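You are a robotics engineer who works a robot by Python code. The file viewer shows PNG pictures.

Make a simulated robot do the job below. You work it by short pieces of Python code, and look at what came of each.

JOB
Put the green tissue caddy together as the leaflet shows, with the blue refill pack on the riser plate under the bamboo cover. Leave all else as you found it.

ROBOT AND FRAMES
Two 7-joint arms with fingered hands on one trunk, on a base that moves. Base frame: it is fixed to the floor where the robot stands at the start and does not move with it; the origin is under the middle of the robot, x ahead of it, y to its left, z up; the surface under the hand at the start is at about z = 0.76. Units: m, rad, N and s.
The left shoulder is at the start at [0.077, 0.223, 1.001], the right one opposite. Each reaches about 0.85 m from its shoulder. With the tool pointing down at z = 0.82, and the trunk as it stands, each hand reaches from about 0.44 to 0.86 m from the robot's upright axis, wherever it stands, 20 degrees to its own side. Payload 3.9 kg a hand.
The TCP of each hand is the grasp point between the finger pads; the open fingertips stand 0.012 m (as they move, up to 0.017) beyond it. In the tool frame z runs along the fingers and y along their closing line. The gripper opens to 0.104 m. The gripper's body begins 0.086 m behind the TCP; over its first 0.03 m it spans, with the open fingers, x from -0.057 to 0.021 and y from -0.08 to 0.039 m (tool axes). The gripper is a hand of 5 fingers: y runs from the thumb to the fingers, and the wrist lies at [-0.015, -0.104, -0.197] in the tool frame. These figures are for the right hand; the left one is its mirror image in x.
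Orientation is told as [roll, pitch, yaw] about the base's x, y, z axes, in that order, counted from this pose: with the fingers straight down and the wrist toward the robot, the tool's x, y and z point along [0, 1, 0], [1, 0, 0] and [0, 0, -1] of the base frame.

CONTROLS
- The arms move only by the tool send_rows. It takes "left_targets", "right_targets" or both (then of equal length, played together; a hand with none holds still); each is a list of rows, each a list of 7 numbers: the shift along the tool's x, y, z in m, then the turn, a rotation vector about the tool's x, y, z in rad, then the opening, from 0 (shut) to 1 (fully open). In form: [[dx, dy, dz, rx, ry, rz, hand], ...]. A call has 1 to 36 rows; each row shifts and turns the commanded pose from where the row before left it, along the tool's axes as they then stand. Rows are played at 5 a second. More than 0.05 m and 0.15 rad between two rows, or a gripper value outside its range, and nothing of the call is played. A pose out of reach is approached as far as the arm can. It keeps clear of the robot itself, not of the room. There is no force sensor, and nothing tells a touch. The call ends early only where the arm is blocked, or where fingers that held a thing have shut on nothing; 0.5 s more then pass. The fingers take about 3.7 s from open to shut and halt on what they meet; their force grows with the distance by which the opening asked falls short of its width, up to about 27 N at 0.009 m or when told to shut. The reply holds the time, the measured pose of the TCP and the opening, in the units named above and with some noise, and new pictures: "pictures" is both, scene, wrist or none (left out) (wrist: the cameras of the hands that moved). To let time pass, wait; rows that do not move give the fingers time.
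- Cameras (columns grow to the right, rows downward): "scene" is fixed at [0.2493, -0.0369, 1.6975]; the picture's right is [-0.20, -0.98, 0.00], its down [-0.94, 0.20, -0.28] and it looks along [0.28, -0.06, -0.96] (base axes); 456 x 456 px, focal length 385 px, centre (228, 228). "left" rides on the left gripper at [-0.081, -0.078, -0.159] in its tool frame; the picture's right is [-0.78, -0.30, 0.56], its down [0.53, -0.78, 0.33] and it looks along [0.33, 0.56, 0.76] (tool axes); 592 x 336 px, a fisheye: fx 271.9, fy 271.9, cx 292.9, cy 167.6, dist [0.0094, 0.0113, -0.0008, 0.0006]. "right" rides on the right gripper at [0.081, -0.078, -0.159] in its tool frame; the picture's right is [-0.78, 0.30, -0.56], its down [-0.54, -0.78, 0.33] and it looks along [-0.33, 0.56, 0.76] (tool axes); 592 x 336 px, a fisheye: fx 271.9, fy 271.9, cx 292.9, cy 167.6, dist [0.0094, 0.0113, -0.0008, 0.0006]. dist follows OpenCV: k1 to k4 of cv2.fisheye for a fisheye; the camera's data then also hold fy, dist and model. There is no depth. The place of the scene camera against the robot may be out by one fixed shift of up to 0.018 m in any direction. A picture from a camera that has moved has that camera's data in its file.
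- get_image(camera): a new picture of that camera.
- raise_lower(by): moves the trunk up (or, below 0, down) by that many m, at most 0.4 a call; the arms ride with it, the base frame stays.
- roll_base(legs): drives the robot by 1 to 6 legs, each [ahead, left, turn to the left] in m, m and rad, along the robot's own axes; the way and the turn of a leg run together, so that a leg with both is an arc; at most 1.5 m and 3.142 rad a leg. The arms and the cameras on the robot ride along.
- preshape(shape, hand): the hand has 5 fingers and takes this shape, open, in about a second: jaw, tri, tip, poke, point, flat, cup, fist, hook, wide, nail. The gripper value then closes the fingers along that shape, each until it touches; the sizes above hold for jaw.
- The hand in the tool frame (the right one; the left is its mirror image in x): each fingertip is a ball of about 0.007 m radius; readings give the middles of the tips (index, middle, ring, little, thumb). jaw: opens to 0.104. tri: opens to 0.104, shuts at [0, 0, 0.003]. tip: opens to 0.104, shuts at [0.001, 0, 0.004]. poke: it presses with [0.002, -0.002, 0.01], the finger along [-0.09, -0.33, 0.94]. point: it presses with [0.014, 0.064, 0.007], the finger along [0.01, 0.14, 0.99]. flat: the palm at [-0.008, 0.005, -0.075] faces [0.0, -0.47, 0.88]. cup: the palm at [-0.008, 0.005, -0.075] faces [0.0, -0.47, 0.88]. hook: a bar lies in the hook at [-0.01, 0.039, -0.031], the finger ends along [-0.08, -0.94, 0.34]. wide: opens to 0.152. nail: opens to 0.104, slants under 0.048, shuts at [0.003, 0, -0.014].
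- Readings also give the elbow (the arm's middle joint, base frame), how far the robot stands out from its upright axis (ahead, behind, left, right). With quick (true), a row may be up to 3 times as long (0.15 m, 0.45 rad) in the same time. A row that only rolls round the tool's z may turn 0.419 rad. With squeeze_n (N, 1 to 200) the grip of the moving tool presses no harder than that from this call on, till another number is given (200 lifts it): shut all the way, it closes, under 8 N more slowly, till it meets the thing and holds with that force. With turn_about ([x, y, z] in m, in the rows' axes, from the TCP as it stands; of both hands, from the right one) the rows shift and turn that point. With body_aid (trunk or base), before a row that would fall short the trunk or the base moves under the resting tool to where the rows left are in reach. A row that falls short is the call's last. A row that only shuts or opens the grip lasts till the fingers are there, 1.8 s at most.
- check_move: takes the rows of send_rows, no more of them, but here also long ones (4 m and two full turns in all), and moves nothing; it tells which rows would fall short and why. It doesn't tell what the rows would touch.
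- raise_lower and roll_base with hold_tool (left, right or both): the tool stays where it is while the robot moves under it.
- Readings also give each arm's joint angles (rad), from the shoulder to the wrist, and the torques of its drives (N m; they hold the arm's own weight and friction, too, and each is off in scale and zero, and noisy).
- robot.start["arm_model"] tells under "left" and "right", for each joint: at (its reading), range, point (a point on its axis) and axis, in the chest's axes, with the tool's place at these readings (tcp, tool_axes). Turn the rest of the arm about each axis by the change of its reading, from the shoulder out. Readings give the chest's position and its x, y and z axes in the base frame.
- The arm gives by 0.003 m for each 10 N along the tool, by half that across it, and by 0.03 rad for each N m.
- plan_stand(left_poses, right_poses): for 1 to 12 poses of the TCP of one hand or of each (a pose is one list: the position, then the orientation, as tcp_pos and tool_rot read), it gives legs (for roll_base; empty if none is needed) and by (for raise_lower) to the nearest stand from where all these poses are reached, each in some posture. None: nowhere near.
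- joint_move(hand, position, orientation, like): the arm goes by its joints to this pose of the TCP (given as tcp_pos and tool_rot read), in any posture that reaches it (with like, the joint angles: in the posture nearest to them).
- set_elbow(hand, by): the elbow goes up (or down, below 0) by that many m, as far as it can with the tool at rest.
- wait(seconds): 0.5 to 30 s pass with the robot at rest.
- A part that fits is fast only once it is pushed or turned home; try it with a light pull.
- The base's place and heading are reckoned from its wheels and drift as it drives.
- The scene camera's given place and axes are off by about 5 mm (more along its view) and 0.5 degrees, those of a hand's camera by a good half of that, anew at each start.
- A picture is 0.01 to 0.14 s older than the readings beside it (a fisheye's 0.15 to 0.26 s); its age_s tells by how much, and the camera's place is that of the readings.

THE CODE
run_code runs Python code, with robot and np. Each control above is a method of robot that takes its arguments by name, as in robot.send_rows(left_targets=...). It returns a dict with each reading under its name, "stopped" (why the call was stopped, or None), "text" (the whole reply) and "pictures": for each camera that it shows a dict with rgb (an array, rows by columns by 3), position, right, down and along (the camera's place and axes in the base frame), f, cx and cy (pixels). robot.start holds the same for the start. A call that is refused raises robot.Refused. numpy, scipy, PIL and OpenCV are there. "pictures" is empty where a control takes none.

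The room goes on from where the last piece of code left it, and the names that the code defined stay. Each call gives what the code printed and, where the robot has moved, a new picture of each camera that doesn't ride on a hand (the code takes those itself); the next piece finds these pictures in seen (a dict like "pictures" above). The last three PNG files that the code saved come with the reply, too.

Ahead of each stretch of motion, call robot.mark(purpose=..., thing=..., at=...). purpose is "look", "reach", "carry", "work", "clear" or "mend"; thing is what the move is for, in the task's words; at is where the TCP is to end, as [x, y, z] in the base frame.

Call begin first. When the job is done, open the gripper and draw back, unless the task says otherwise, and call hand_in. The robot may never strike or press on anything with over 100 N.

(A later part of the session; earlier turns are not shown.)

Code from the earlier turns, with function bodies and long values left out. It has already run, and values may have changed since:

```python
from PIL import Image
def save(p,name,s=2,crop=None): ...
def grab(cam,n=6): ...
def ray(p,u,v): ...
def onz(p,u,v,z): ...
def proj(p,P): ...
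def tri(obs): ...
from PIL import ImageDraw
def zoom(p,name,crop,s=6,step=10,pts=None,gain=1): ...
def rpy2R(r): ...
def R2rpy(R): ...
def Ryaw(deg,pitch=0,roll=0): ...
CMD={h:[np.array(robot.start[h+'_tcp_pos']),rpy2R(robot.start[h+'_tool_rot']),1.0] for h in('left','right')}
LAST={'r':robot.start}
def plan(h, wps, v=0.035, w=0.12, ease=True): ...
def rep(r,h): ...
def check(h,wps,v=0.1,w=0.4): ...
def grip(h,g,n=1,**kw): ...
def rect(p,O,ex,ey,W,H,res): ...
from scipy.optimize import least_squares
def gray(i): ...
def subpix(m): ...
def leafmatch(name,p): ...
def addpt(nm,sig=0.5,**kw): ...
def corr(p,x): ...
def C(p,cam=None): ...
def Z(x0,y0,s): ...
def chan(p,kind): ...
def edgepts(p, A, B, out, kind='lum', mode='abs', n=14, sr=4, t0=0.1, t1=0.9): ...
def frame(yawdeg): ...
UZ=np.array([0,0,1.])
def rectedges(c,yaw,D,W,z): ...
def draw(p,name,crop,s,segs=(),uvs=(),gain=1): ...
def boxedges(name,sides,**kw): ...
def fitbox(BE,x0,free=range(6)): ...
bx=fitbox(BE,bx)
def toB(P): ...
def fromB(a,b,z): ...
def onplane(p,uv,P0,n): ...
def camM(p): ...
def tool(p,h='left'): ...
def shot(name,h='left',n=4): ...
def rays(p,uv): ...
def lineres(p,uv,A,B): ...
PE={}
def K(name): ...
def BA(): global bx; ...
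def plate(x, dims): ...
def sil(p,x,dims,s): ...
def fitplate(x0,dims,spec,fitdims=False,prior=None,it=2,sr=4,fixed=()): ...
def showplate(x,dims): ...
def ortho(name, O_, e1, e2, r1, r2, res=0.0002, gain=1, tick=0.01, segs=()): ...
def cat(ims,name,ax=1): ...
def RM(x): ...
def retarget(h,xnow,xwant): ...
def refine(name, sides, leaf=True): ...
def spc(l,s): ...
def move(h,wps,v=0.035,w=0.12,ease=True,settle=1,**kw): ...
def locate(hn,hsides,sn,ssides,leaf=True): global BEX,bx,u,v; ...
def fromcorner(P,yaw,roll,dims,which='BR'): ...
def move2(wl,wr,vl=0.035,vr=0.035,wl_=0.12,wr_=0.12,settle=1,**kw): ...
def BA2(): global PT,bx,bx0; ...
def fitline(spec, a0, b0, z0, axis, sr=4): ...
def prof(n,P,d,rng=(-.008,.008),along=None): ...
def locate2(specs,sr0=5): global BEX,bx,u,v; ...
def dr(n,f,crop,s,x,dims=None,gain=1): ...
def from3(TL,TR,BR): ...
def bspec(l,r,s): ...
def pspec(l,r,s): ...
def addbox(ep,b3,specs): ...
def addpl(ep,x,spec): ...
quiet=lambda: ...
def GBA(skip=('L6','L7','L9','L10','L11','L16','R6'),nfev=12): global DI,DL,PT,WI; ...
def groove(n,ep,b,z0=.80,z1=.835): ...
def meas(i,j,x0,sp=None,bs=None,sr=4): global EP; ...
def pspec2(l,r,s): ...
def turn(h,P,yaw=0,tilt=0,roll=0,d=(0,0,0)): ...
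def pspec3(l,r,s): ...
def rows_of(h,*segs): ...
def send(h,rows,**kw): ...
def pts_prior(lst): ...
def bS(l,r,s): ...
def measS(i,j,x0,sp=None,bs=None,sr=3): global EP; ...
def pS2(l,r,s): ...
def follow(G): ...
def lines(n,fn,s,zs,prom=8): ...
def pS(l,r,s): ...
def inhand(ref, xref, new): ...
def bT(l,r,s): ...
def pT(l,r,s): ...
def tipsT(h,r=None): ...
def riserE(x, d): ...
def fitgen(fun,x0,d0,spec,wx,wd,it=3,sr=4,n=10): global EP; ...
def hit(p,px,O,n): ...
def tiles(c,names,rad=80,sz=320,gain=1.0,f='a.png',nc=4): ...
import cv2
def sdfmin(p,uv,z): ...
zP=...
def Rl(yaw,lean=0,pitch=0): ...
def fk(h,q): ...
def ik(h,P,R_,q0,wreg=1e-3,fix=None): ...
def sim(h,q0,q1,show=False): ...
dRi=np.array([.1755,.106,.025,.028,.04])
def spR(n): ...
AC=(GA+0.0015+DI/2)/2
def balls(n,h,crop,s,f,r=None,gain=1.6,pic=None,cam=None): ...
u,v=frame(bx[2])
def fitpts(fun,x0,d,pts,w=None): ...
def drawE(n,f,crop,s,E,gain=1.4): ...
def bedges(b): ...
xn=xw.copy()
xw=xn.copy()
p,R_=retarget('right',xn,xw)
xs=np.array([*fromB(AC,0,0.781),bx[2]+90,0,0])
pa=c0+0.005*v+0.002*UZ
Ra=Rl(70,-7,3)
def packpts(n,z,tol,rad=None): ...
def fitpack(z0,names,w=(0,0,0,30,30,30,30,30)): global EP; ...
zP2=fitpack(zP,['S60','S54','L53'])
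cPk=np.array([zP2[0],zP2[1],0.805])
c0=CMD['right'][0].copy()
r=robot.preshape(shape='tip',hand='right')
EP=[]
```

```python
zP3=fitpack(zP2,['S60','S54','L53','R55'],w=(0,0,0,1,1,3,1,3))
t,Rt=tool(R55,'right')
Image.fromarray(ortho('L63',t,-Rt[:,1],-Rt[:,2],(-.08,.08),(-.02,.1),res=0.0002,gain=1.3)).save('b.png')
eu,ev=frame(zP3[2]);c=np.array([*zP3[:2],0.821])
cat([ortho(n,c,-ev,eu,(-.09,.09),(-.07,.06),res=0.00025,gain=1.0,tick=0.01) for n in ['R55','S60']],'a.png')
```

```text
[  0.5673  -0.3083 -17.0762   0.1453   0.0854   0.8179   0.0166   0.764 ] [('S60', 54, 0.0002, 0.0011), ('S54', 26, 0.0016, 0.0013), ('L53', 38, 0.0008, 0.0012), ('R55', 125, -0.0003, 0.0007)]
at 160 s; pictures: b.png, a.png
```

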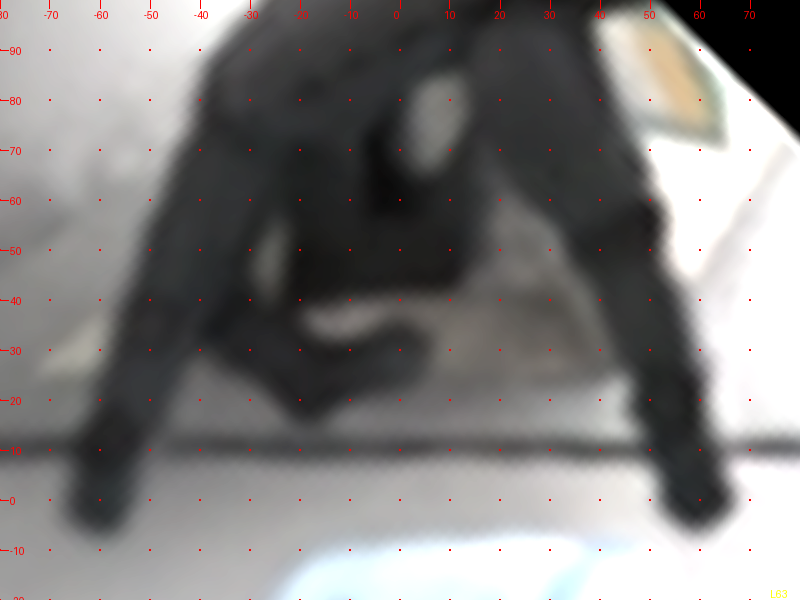

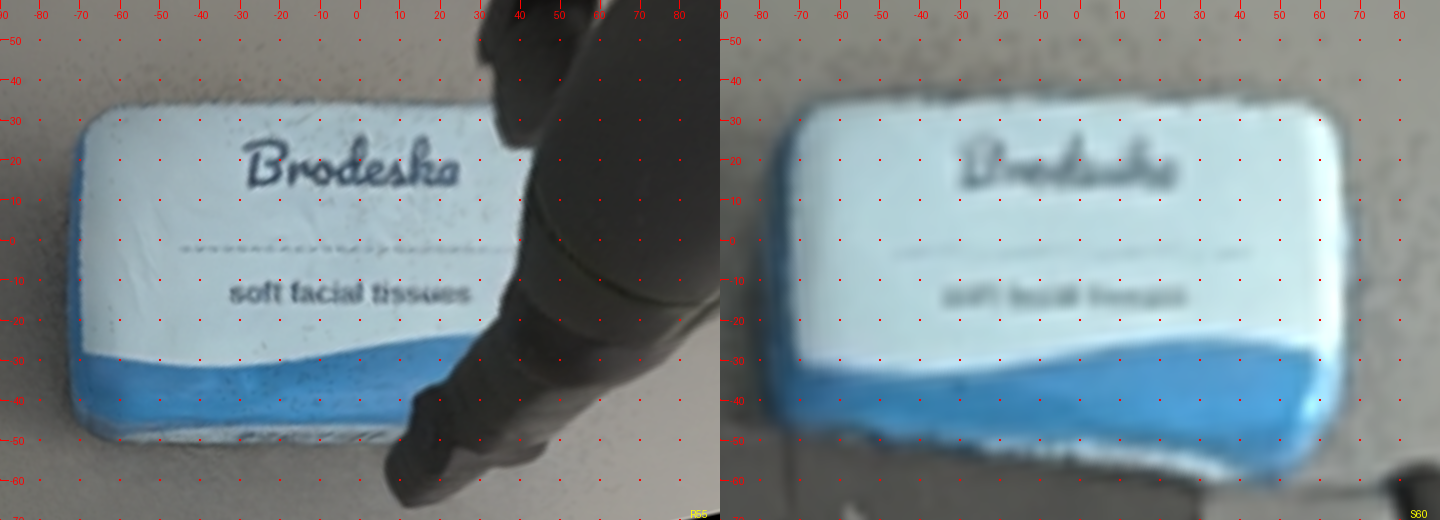

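```python
cPk=c+0.0015*ev-0.0005*eu;cPk[2]=0.801
move('right',[(cPk+[0,0.001,0.025],Ryaw(-17.1),None),(cPk+[0,0.001,0],None,None)],v=0.014,settle=0)
shot('R56','right');shot('L64')
grip('right',0.0,1,squeeze_n=10)
shot('R57','right');shot('L65')
cat([balls(n,'right',(160,100,400,336),3,'a.png',gain=1.2) for n in ['R56','R57']],'a.png')
cat([balls(n,'right',(195,10,295,110),7,'b.png',pic=p_,gain=1.2) for n,p_ in [('L64',R56),('L65',R57)]],'b.png')
```

```text
right t 161.1 pos [0.5668, -0.3047, 0.8002] rot [  0.2  -0.1 -17. ] w 0.0984 err mm [-0.5  1.  -0.8] stopped None
   q [1.566, 1.073, -1.271, 1.948, 0.904, -1.417, 1.159] tau [11.78, 1.92, 6.97, 0.91, -0.8, 0.49, 0.0] elbow [0.2469, -0.4985, 0.9642]
R56 tcp [ 0.5671 -0.306   0.7998] rpy [  0.2   -0.06 -16.93] err mm [-0.2 -0.3 -1.2] deg [ 0.17 -0.11  0.17]
L64 tcp [0.6235 0.1516 0.901 ] rpy [  -0.02   -5.02 -103.58] err mm [-0.5  0.2  1. ] deg [-0.01  0.02  0.04]
right t 162.9 pos [0.5669, -0.3047, 0.8002] rot [  0.2  -0.1 -17. ] w 0.0751 err mm [-0.4  1.  -0.8] stopped None
   q [1.566, 1.073, -1.271, 1.948, 0.904, -1.417, 1.159] tau [13.44, 1.76, 7.12, 0.97, -0.8, 0.43, -0.02] elbow [0.2469, -0.4985, 0.9642]
   tips [[0.001, 0.0446, 0.0045], [-0.0089, -0.0031, -0.0521], [-0.0249, -0.0076, -0.0603], [-0.0355, -0.0088, -0.0657], [0.0015, -0.0445, 0.0031]]
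R57 tcp [ 0.5671 -0.3059  0.7998] rpy [  0.22  -0.09 -16.92] err mm [-0.2 -0.3 -1.2] deg [ 0.18 -0.15  0.18]
L65 tcp [0.6236 0.1516 0.9009] rpy [  -0.02   -5.02 -103.58] err mm [-0.4  0.2  0.9] deg [-0.01  0.02  0.05]
at 163 s; pictures: scene, a.png, b.png
```

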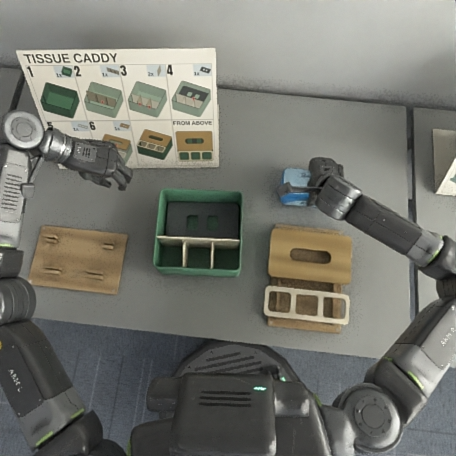

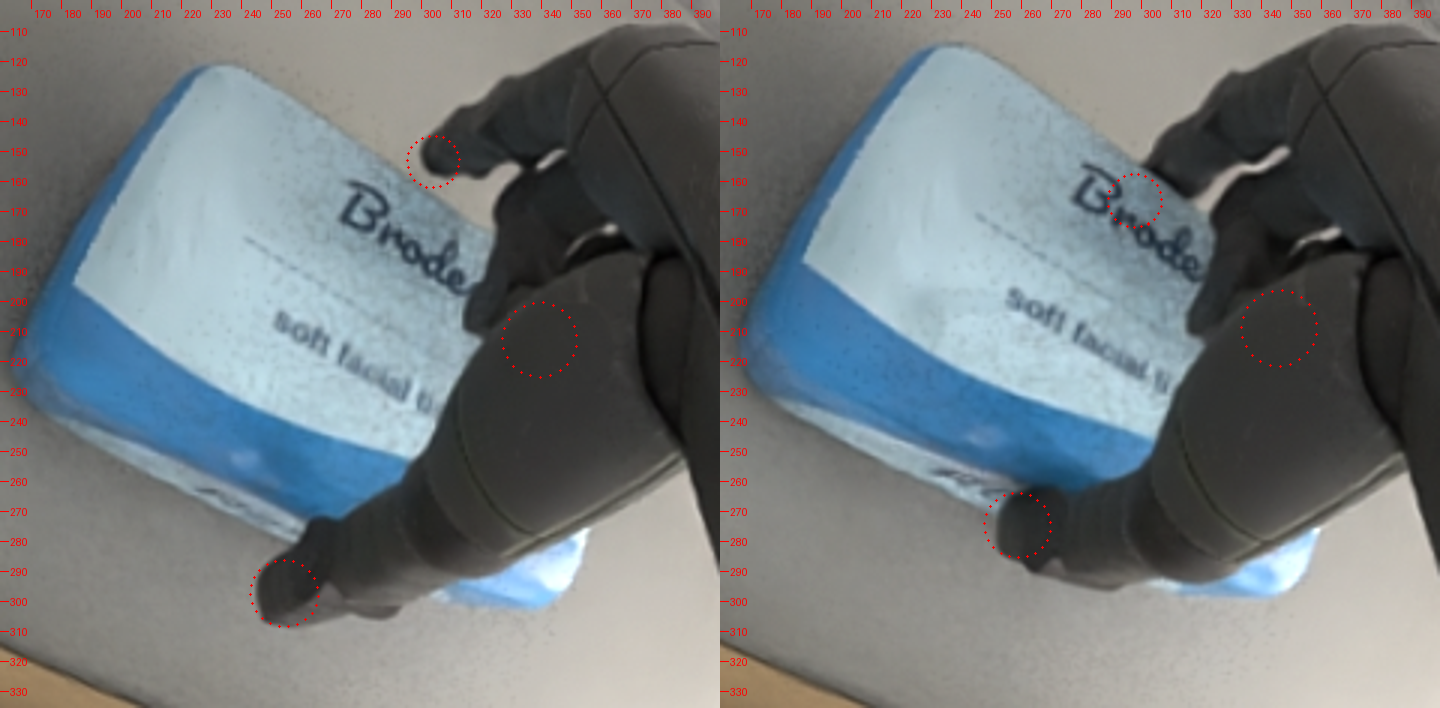

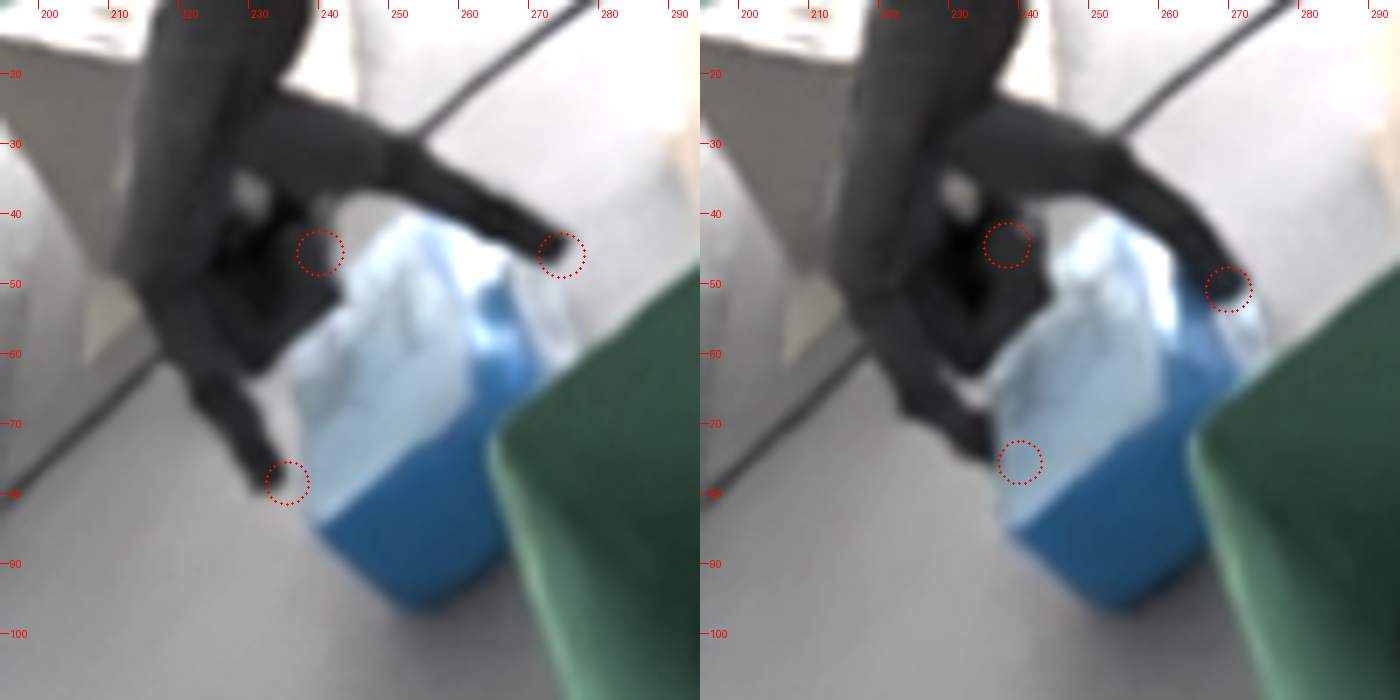

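```python
robot.mark(purpose='carry',thing='blue refill pack',at=[float(x) for x in fromB(AC,0,0.815)])
c0=CMD['right'][0].copy()
move('right',[(c0+0.03*UZ,None,None)],v=0.009,settle=1)
shot('R58','right');shot('L66');shot('S62','scene');print(LAST['r']['right_fingertips'])
cat([balls(n,'right',(160,100,400,336),3,'a.png',gain=1.2) for n in ['R57','R58']],'a.png')
t,Rt=tool(R58,'right')
Image.fromarray(ortho('L66',t,-Rt[:,1],-Rt[:,2],(-.08,.08),(-.08,.1),res=0.0002,gain=1.3)).save('b.png')
```

```text
right t 164.5 pos [0.5677, -0.3033, 0.8311] rot [  0.2  -0.1 -17. ] w 0.075 err mm [0.4 2.4 0.1] stopped None
   q [1.616, 1.063, -1.232, 1.941, 0.956, -1.48, 1.126] tau [13.09, 1.12, 7.39, 0.96, -0.74, 0.42, -0.05] elbow [0.2521, -0.4976, 0.9747]
R58 tcp [ 0.568  -0.3044  0.8305] rpy [  0.15   0.01 -16.96] err mm [ 0.7  1.3 -0.5] deg [ 0.14 -0.03  0.14]
L66 tcp [0.6235 0.1516 0.9008] rpy [  -0.03   -5.02 -103.58] err mm [-0.4  0.2  0.8] deg [-0.01  0.03  0.05]
[[0.001, 0.0446, 0.0045], [-0.009, -0.0014, -0.0594], [-0.0248, -0.0061, -0.0665], [-0.0367, -0.0062, -0.071], [0.0015, -0.0445, 0.0031]]
at 164 s; pictures: scene, a.png, b.png
```

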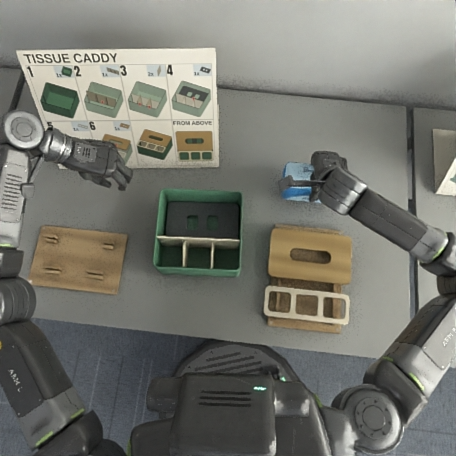

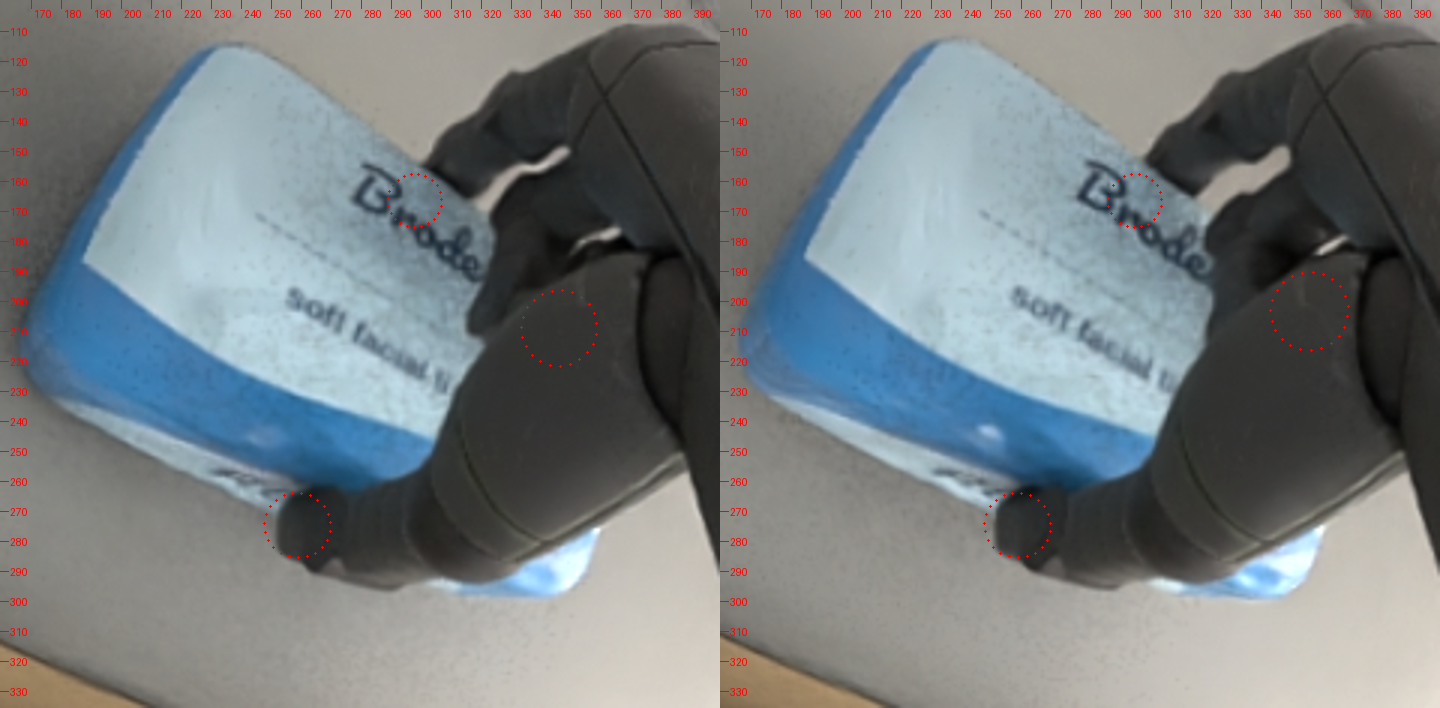

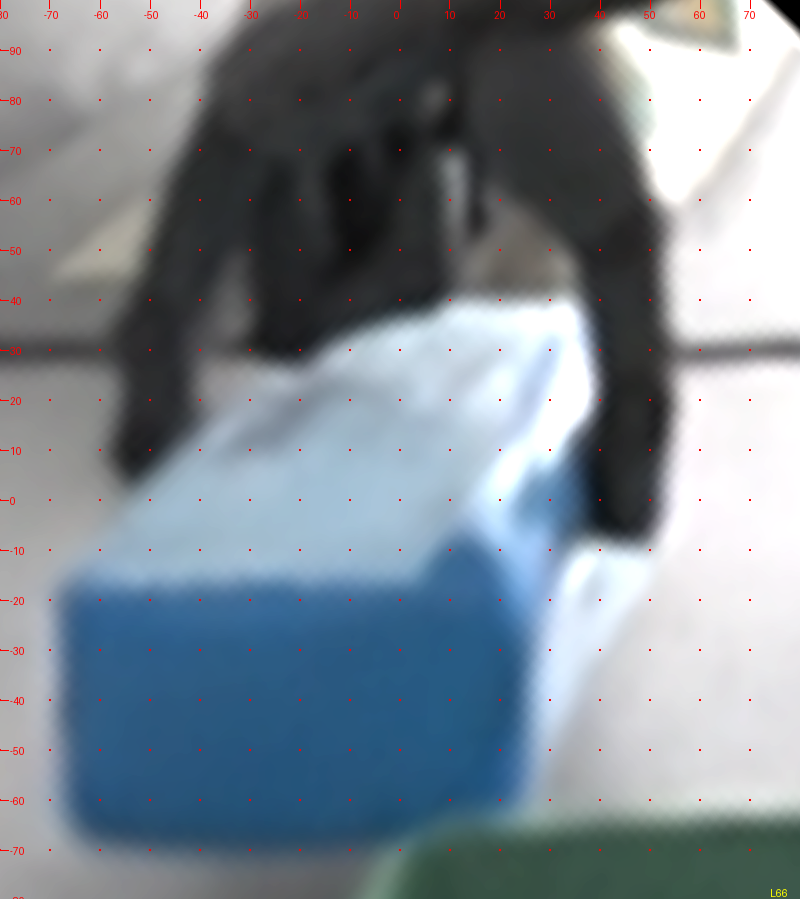

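```python
c0=CMD['right'][0].copy()
pt=fromB(AC-0.001,0,0.900);Rp=Ryaw(bx[2])
move('right',[(c0+[-0.002,0.02,0.055],None,None),(c0+[-0.008,0.07,0.088],Ryaw(-16),None),(fromB(AC,-0.03,0.915),Rp,None),(pt,Rp,None)],v=0.022,settle=2)
shot('R59','right');shot('L67');shot('S63','scene');print(LAST['r']['right_fingertips'])
save(K('R59'),'a.png');EP=[];drawE('L67','b.png',(190,0,450,190),5,bedges(bx),gain=1.2);drawE('S63','c.png',(140,160,270,290),7,bedges(bx),gain=1.2)
```

```text
right t 169.2 pos [0.5338, -0.0222, 0.9011] rot [ -0.1  -0.1 -13.7] w 0.075 err mm [0.9 0.2 1.1] stopped None
   q [1.991, 0.332, -1.459, 1.824, 1.127, -1.777, 1.644] tau [15.76, 0.38, 6.66, -0.48, -0.96, 0.08, -0.08] elbow [0.3852, -0.3098, 1.0603]
R59 tcp [ 0.5338 -0.0228  0.9005] rpy [ -0.3    0.04 -13.69] err mm [ 1.  -0.3  0.5] deg [-0.28  0.12  0.27]
L67 tcp [0.6236 0.1534 0.9019] rpy [  -0.09   -5.02 -103.59] err mm [-0.4  2.   1.9] deg [0.   0.09 0.04]
[[0.001, 0.0446, 0.0045], [-0.009, -0.0014, -0.0594], [-0.0248, -0.0061, -0.0665], [-0.0367, -0.0062, -0.071], [0.0015, -0.0445, 0.0031]]
at 169 s; pictures: scene, a.png, b.png, c.png
```

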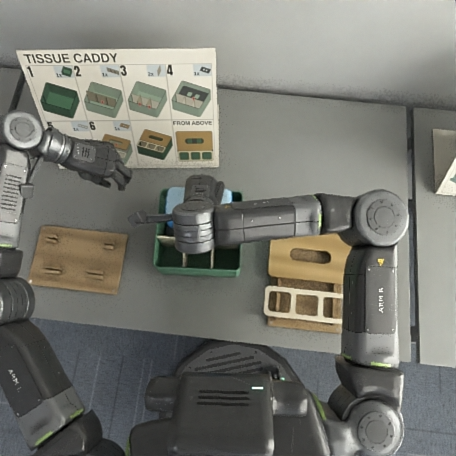

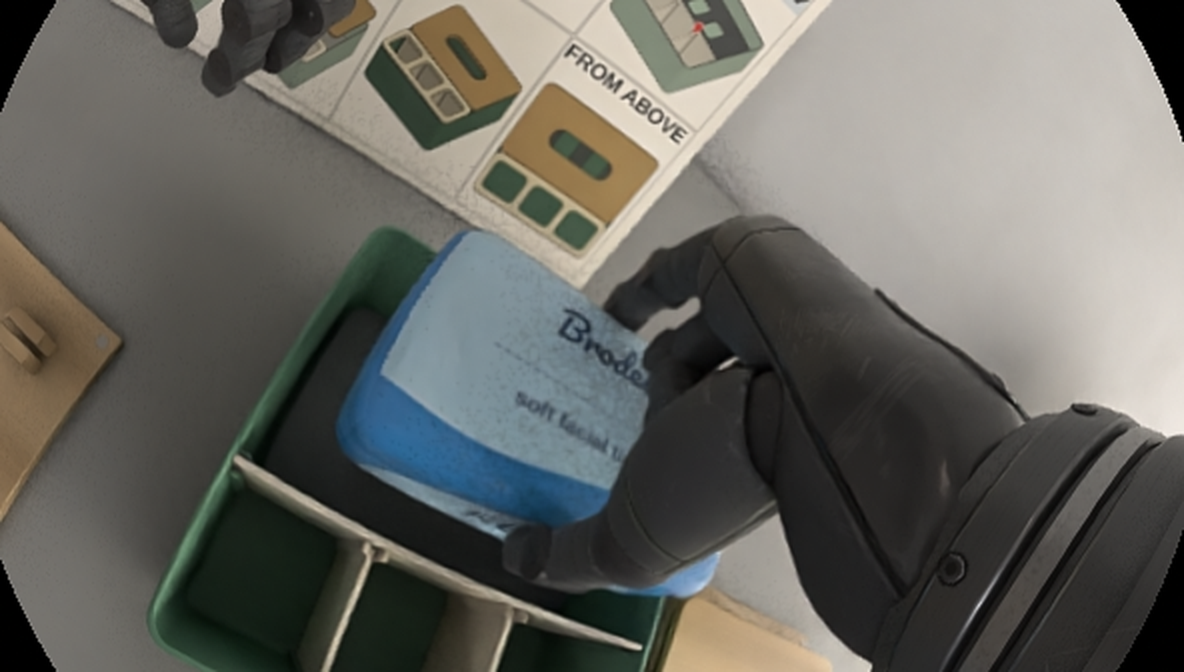

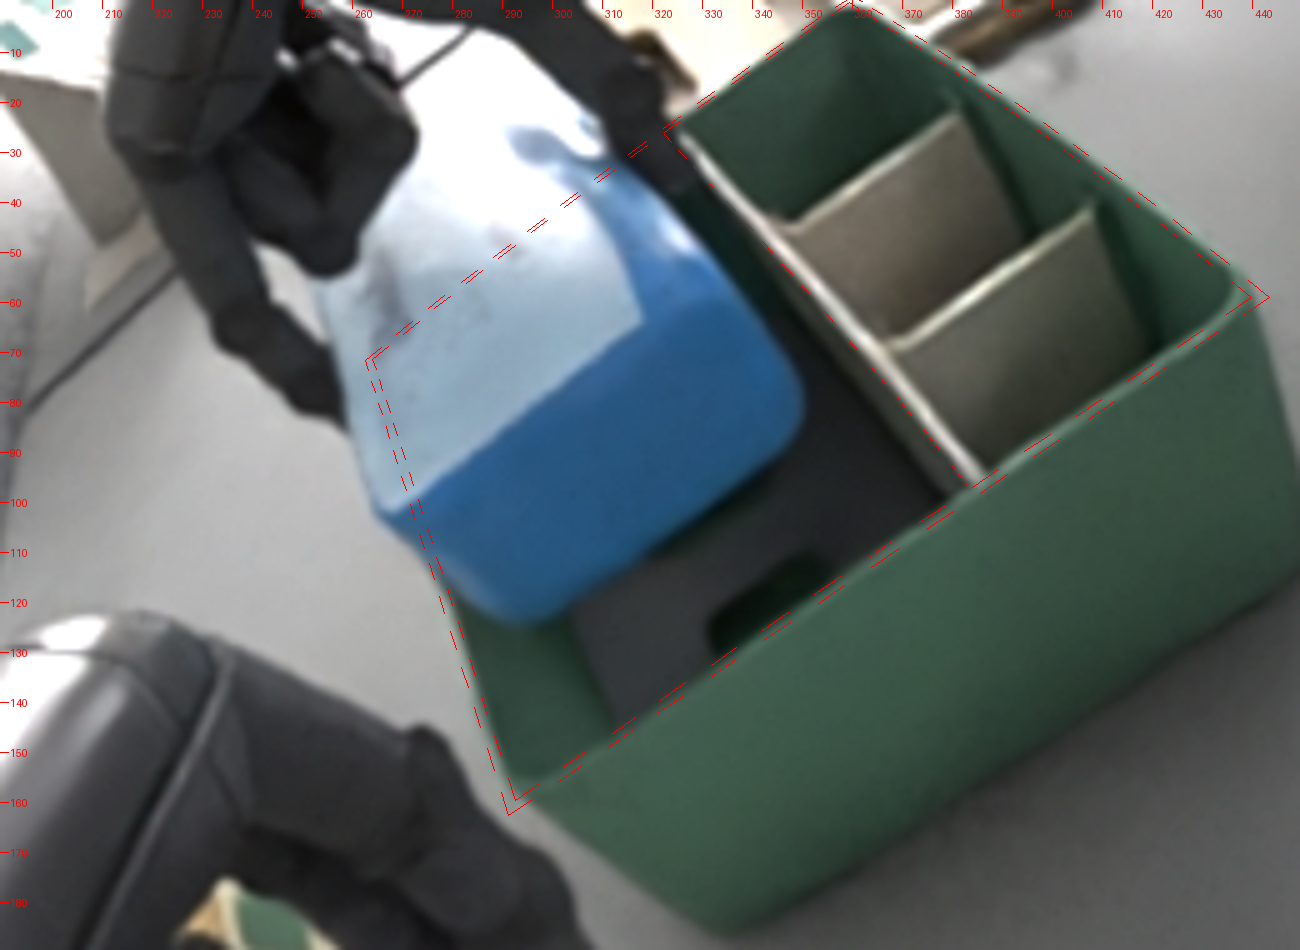

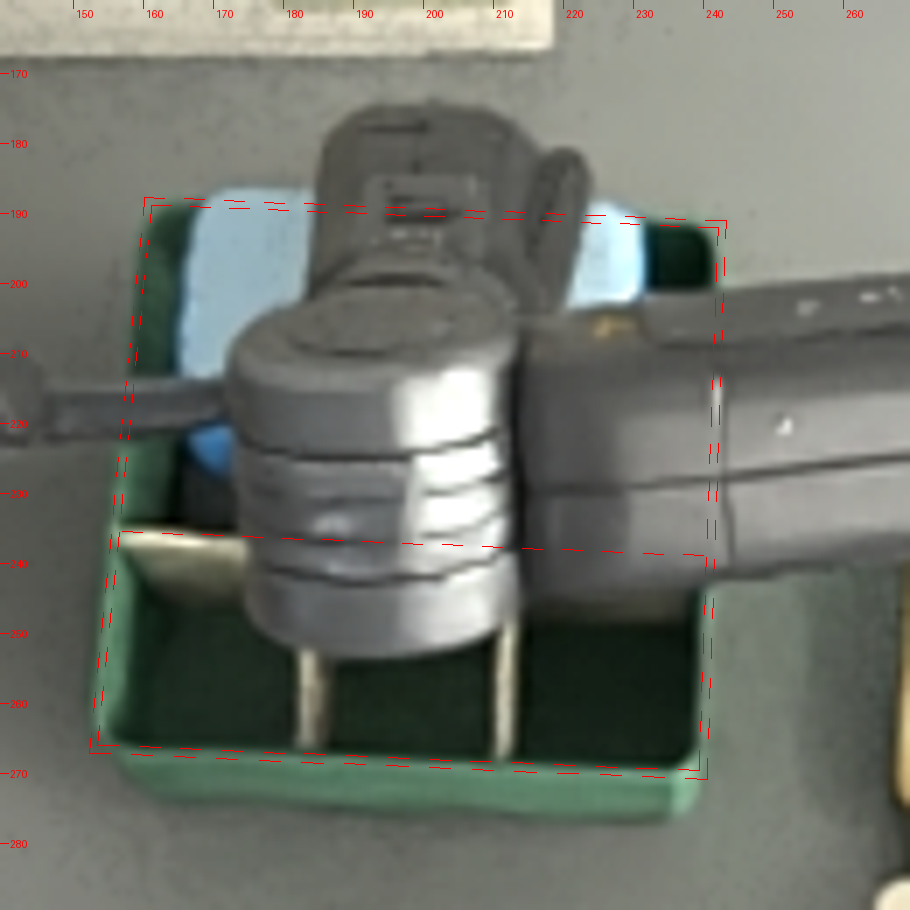

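```python
move('right',[(pt-0.031*UZ,None,None)],v=0.012,settle=1)
shot('R60','right');shot('L68');shot('S64','scene')
locate2({'L68':[('ileft',.1,.9),('far',.1,.2),('right',.7,.85),('inear',.3,.9),('idivf',.7,.95)],'S64':[('right',.75,.9),('inear',.1,.9),('left',.1,.45),('far',.08,.12),('far',.88,.92)]},sr0=4)
im=Image.fromarray(ortho('L68',fromB(AC,0.001,bx[5]),-u,UZ,(-.08,.08),(-.04,.1),res=0.00015,gain=1.6));d=ImageDraw.Draw(im)
for a in(-0.057,0.057): x=(a+.08)/0.00015;d.line([x,0,x,667],fill='yellow')
im.save('b.png');print(toB(tool(R60,'right')[0]),AC)
```

```text
right t 170.3 pos [0.5315, -0.0233, 0.8692] rot [ -0.1  -0.1 -13.7] w 0.075 err mm [-1.4 -0.9  0.2] stopped None
   q [1.936, 0.339, -1.494, 1.857, 1.072, -1.754, 1.679] tau [16.31, 0.17, 6.79, -0.54, -0.93, 0.01, -0.06] elbow [0.3894, -0.3129, 1.0404]
R60 tcp [ 0.532  -0.0222  0.8678] rpy [ -0.16   0.06 -13.76] err mm [-0.9  0.2 -1.2] deg [-0.14  0.09  0.2 ]
L68 tcp [0.6235 0.1532 0.9019] rpy [  -0.08   -5.01 -103.6 ] err mm [-0.4  1.8  1.9] deg [0.01 0.08 0.02]
L68 7
box [  0.5006  -0.0138 -13.6591] [('L68', [0.8, 0.3, 0.9, -1.5, -4.1, 0.8])] [('L68', 'ileft', 10, 0.0), ('L68', 'far', 10, -0.2), ('L68', 'right', 10, 0.19), ('L68', 'inear', 10, -0.35), ('L68', 'idivf', 10, 0.04), ('S64', 'right', 3, -1.58), ('S64', 'inear', 10, -0.49), ('S64', 'left', 10, -0.3), ('S64', 'far', 10, -0.15), ('S64', 'far', 10, -0.21)]
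[ 0.03249647 -0.00082987  0.86784369] 0.03509775691198685
at 170 s; pictures: scene, b.png
```

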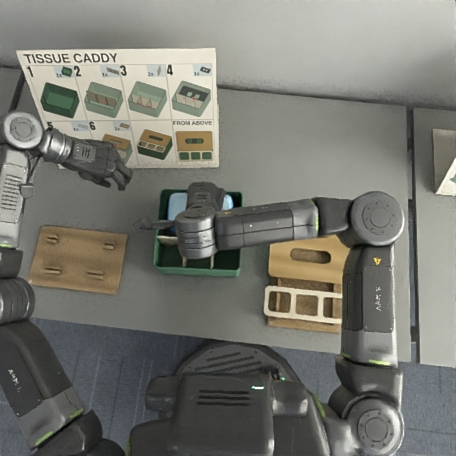

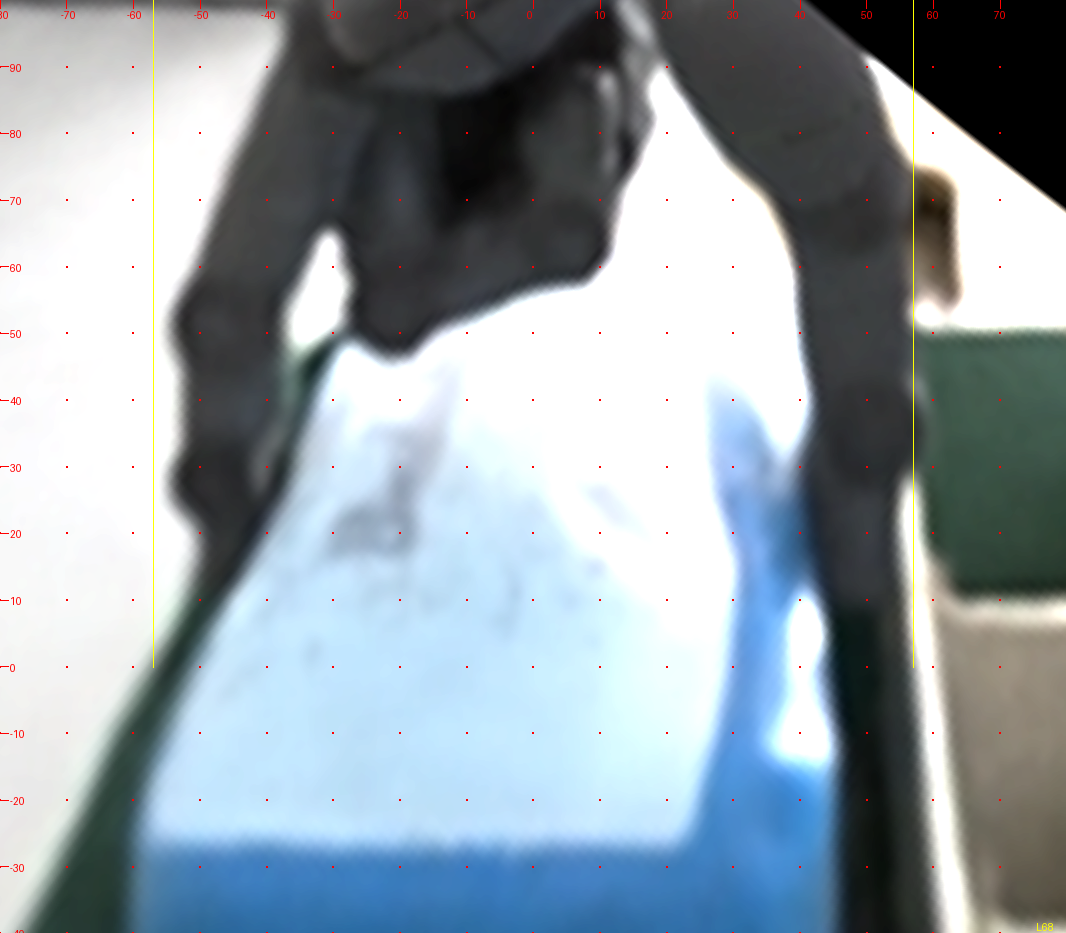

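```python
c0=CMD['right'][0].copy();p=c0+0.0015*u;p[2]=0.840
move('right',[(c0+0.0015*u-0.005*UZ,None,None),(p,None,None)],v=0.007,settle=0)
shot('R61','right');shot('L69');PE['L69']=PE['L68']
def prof(n):
    im=Image.fromarray(ortho(n,fromB(AC,0.001,bx[5]),-u,UZ,(-.075,.075),(-.05,.08),res=0.0002,gain=1.6));return np.array(im)
cat([prof('L68'),prof('L69')],'b.png');print(toB(tool(R61,'right')[0]),LAST['r']['right_fingertips']);save(K('R61'),'a.png')
```

```text
right t 172.0 pos [0.5351, -0.0234, 0.8412] rot [ -0.1  -0.1 -13.7] w 0.075 err mm [ 0.8 -0.6  1.2] stopped None
   q [1.895, 0.34, -1.543, 1.862, 1.023, -1.712, 1.707] tau [15.82, 0.19, 6.88, -0.36, -0.98, 0.03, -0.07] elbow [0.3893, -0.313, 1.0304]
R61 tcp [ 0.5335 -0.0236  0.8395] rpy [ -0.15   0.07 -13.79] err mm [-0.9 -0.8 -0.5] deg [-0.12  0.1   0.16]
L69 tcp [0.6235 0.1533 0.9019] rpy [  -0.08   -5.02 -103.6 ] err mm [-0.4  1.9  1.9] deg [0.   0.08 0.02]
[ 0.03429034 -0.00183241  0.83950898] [[0.001, 0.0446, 0.0045], [-0.009, -0.0014, -0.0594], [-0.0248, -0.0061, -0.0665], [-0.0367, -0.0062, -0.071], [0.0015, -0.0445, 0.0031]]
at 172 s; pictures: scene, b.png, a.png
```

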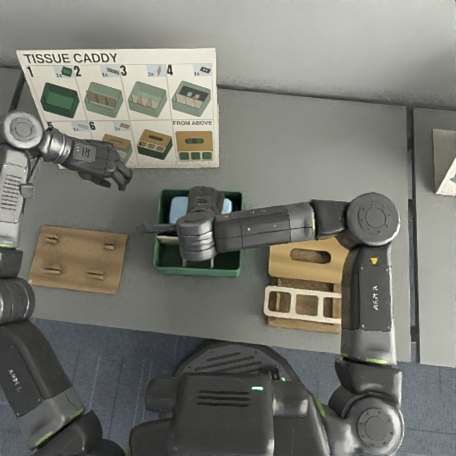

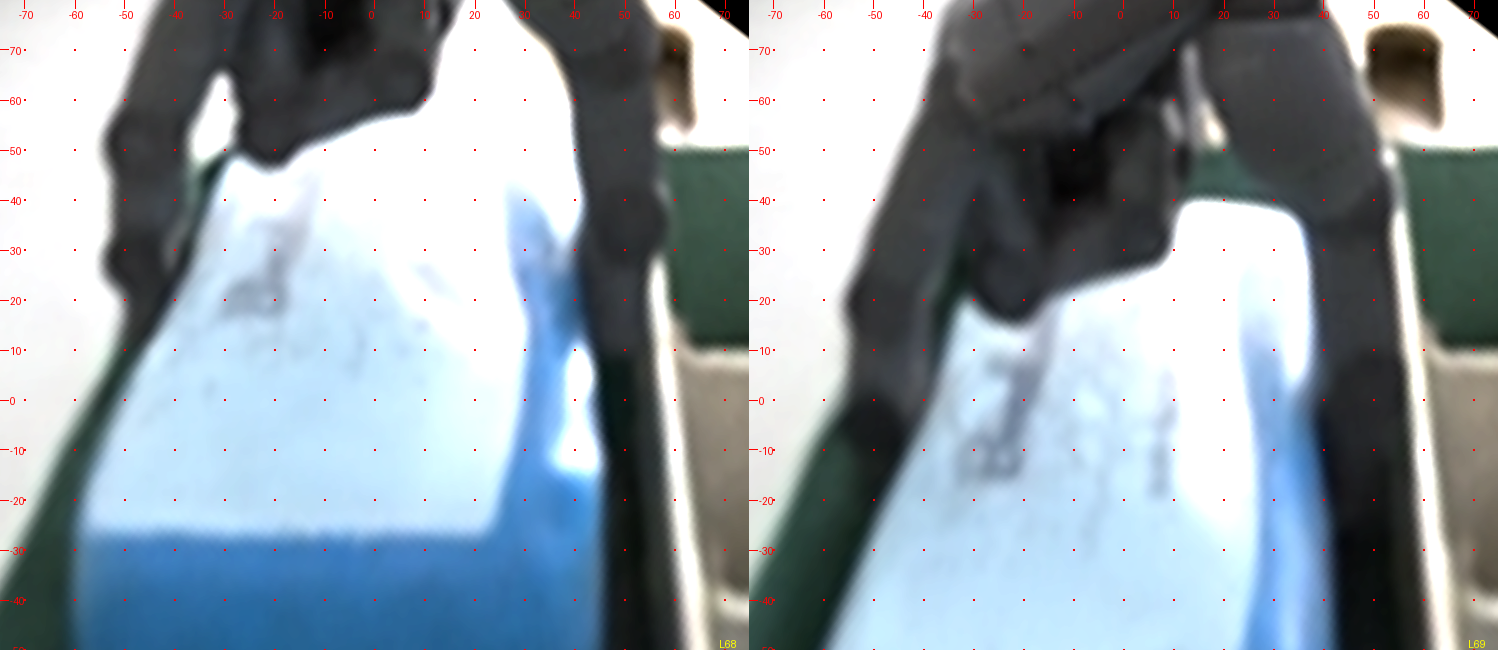

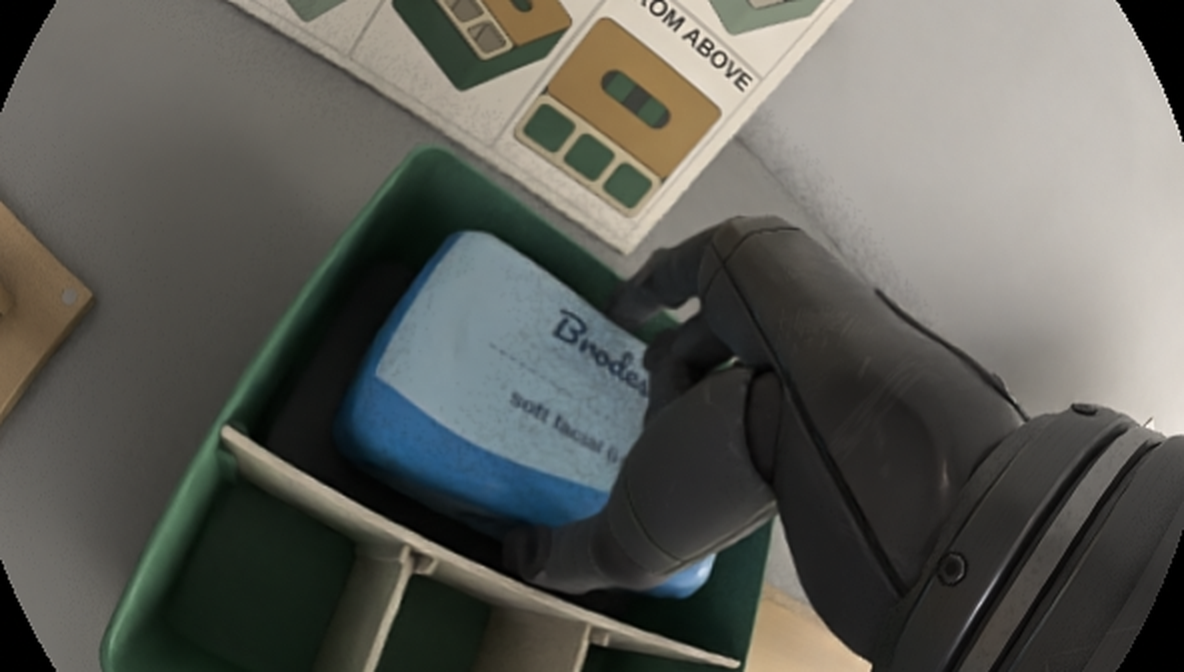

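```python
p=CMD['right'][0]-0.0005*u;p[2]=0.8145
move('right',[(p,None,None)],v=0.007,settle=0)
shot('R62','right');shot('L70');PE['L70']=PE['L68']
robot.mark(purpose='clear',thing='blue refill pack',at=[float(p[0]),float(p[1]),0.89])
grip('right',0.81,1)
shot('R63','right');shot('L71');PE['L71']=PE['L68']
cat([prof('L70'),prof('L71')],'b.png');cat([balls(n,'right',(130,80,400,336),3,'a.png',gain=1.5) for n in ['R62','R63']],'a.png')
```

```text
right t 173.4 pos [0.5347, -0.0225, 0.8186] rot [ -0.1  -0.1 -13.8] w 0.0751 err mm [0.8 0.2 4.1] stopped None
   q [1.854, 0.34, -1.569, 1.869, 0.972, -1.691, 1.728] tau [12.73, -0.68, 4.59, -0.18, -0.19, 0.13, -0.1] elbow [0.3887, -0.3126, 1.0153]
R62 tcp [ 0.5342 -0.0218  0.8171] rpy [  0.01  -0.22 -13.71] err mm [0.4 0.8 2.6] deg [-0.04 -0.22  0.24]
L70 tcp [0.6231 0.1534 0.902 ] rpy [  -0.06   -5.02 -103.58] err mm [-0.8  2.   2. ] deg [-0.    0.06  0.04]
right t 174.8 pos [0.5334, -0.0224, 0.8161] rot [ -0.1   0.1 -13.8] w 0.0883 err mm [-0.5  0.3  1.6] stopped None
   q [1.85, 0.342, -1.573, 1.869, 0.972, -1.689, 1.728] tau [14.4, -1.11, 5.75, 0.15, -0.37, 0.05, -0.07] elbow [0.393, -0.3124, 1.0173]
   tips [[0.0001, 0.0492, 0.0037], [-0.0092, -0.0036, -0.0468], [-0.0247, -0.0068, -0.056], [-0.0363, -0.0074, -0.0616], [-0.0007, -0.0493, 0.0037]]
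R63 tcp [ 0.5348 -0.0235  0.8151] rpy [ -0.15   0.01 -13.76] err mm [ 1.  -0.8  0.6] deg [-0.14  0.05  0.2 ]
L71 tcp [0.6235 0.1532 0.902 ] rpy [  -0.08   -5.01 -103.6 ] err mm [-0.5  1.8  2. ] deg [0.01 0.08 0.02]
at 175 s; pictures: scene, b.png, a.png
```

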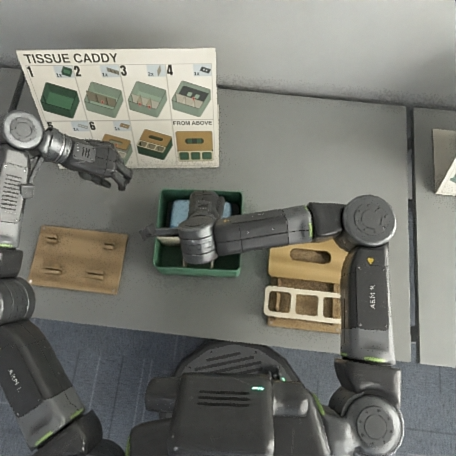

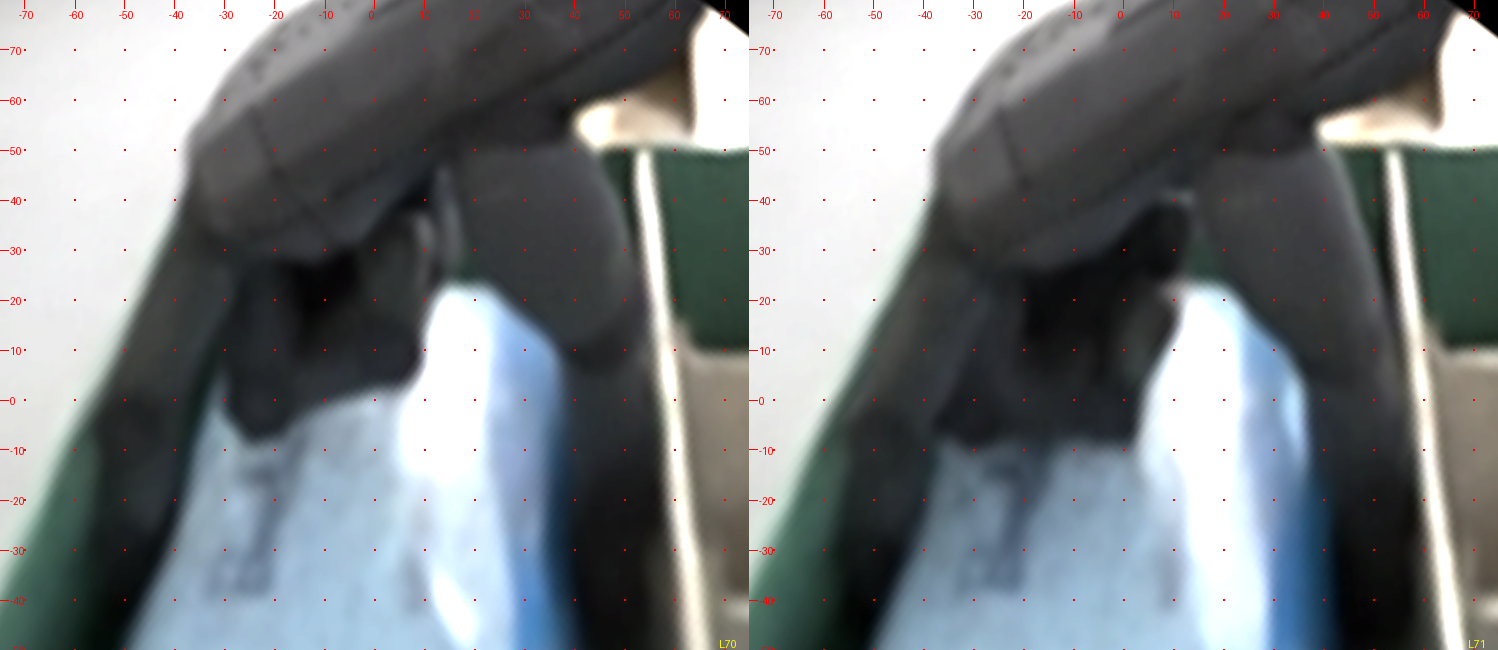

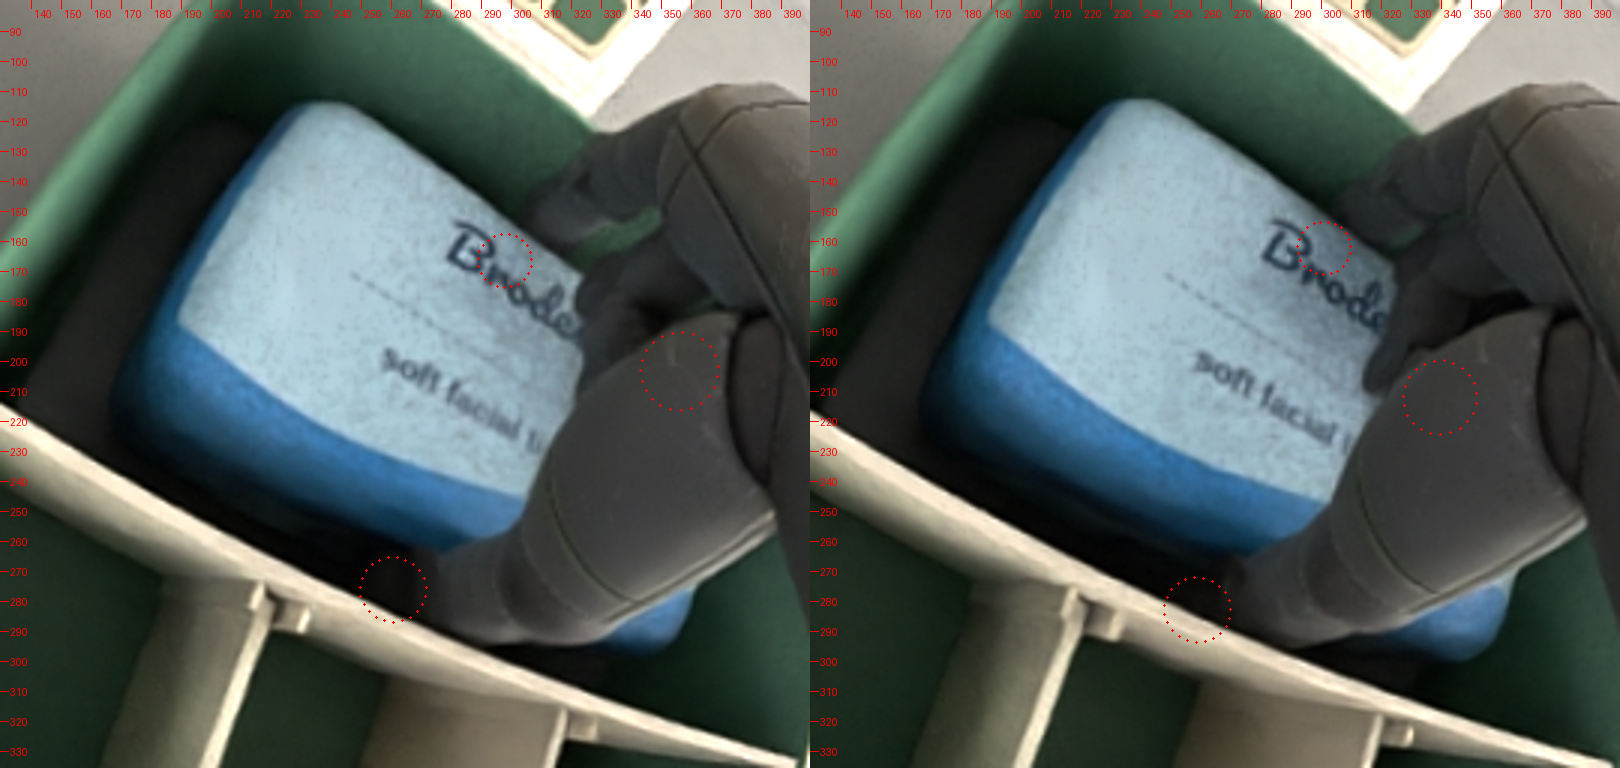

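```python
move('right',[(CMD['right'][0]+0.011*UZ,None,None)],v=0.005,settle=0)
shot('R64','right');shot('L72');PE['L72']=PE['L68']
cat([prof('L71'),prof('L72')],'b.png');cat([balls(n,'right',(130,80,400,336),3,'a.png',gain=1.5) for n in ['R63','R64']],'a.png');print(LAST['r']['right_fingertips'])
```

```text
right t 176.1 pos [0.5338, -0.0234, 0.8246] rot [ -0.2   0.1 -13.8] w 0.0805 err mm [-0.1 -0.7 -0.9] stopped None
   q [1.864, 0.344, -1.555, 1.873, 0.99, -1.705, 1.719] tau [17.03, -0.57, 6.9, 0.25, -1.01, 0.03, 0.02] elbow [0.3909, -0.3148, 1.0172]
R64 tcp [ 0.5324 -0.0228  0.8236] rpy [ -0.17   0.15 -13.71] err mm [-1.5 -0.1 -1.9] deg [-0.13  0.19  0.24]
L72 tcp [0.6236 0.1533 0.902 ] rpy [  -0.08   -5.01 -103.6 ] err mm [-0.4  1.9  2. ] deg [0.01 0.08 0.03]
[[-0.0002, 0.0472, 0.0036], [-0.0084, -0.0037, -0.0514], [-0.0246, -0.0061, -0.0606], [-0.0357, -0.0066, -0.0663], [-0.0001, -0.0495, 0.0037]]
at 176 s; pictures: scene, b.png, a.png
```

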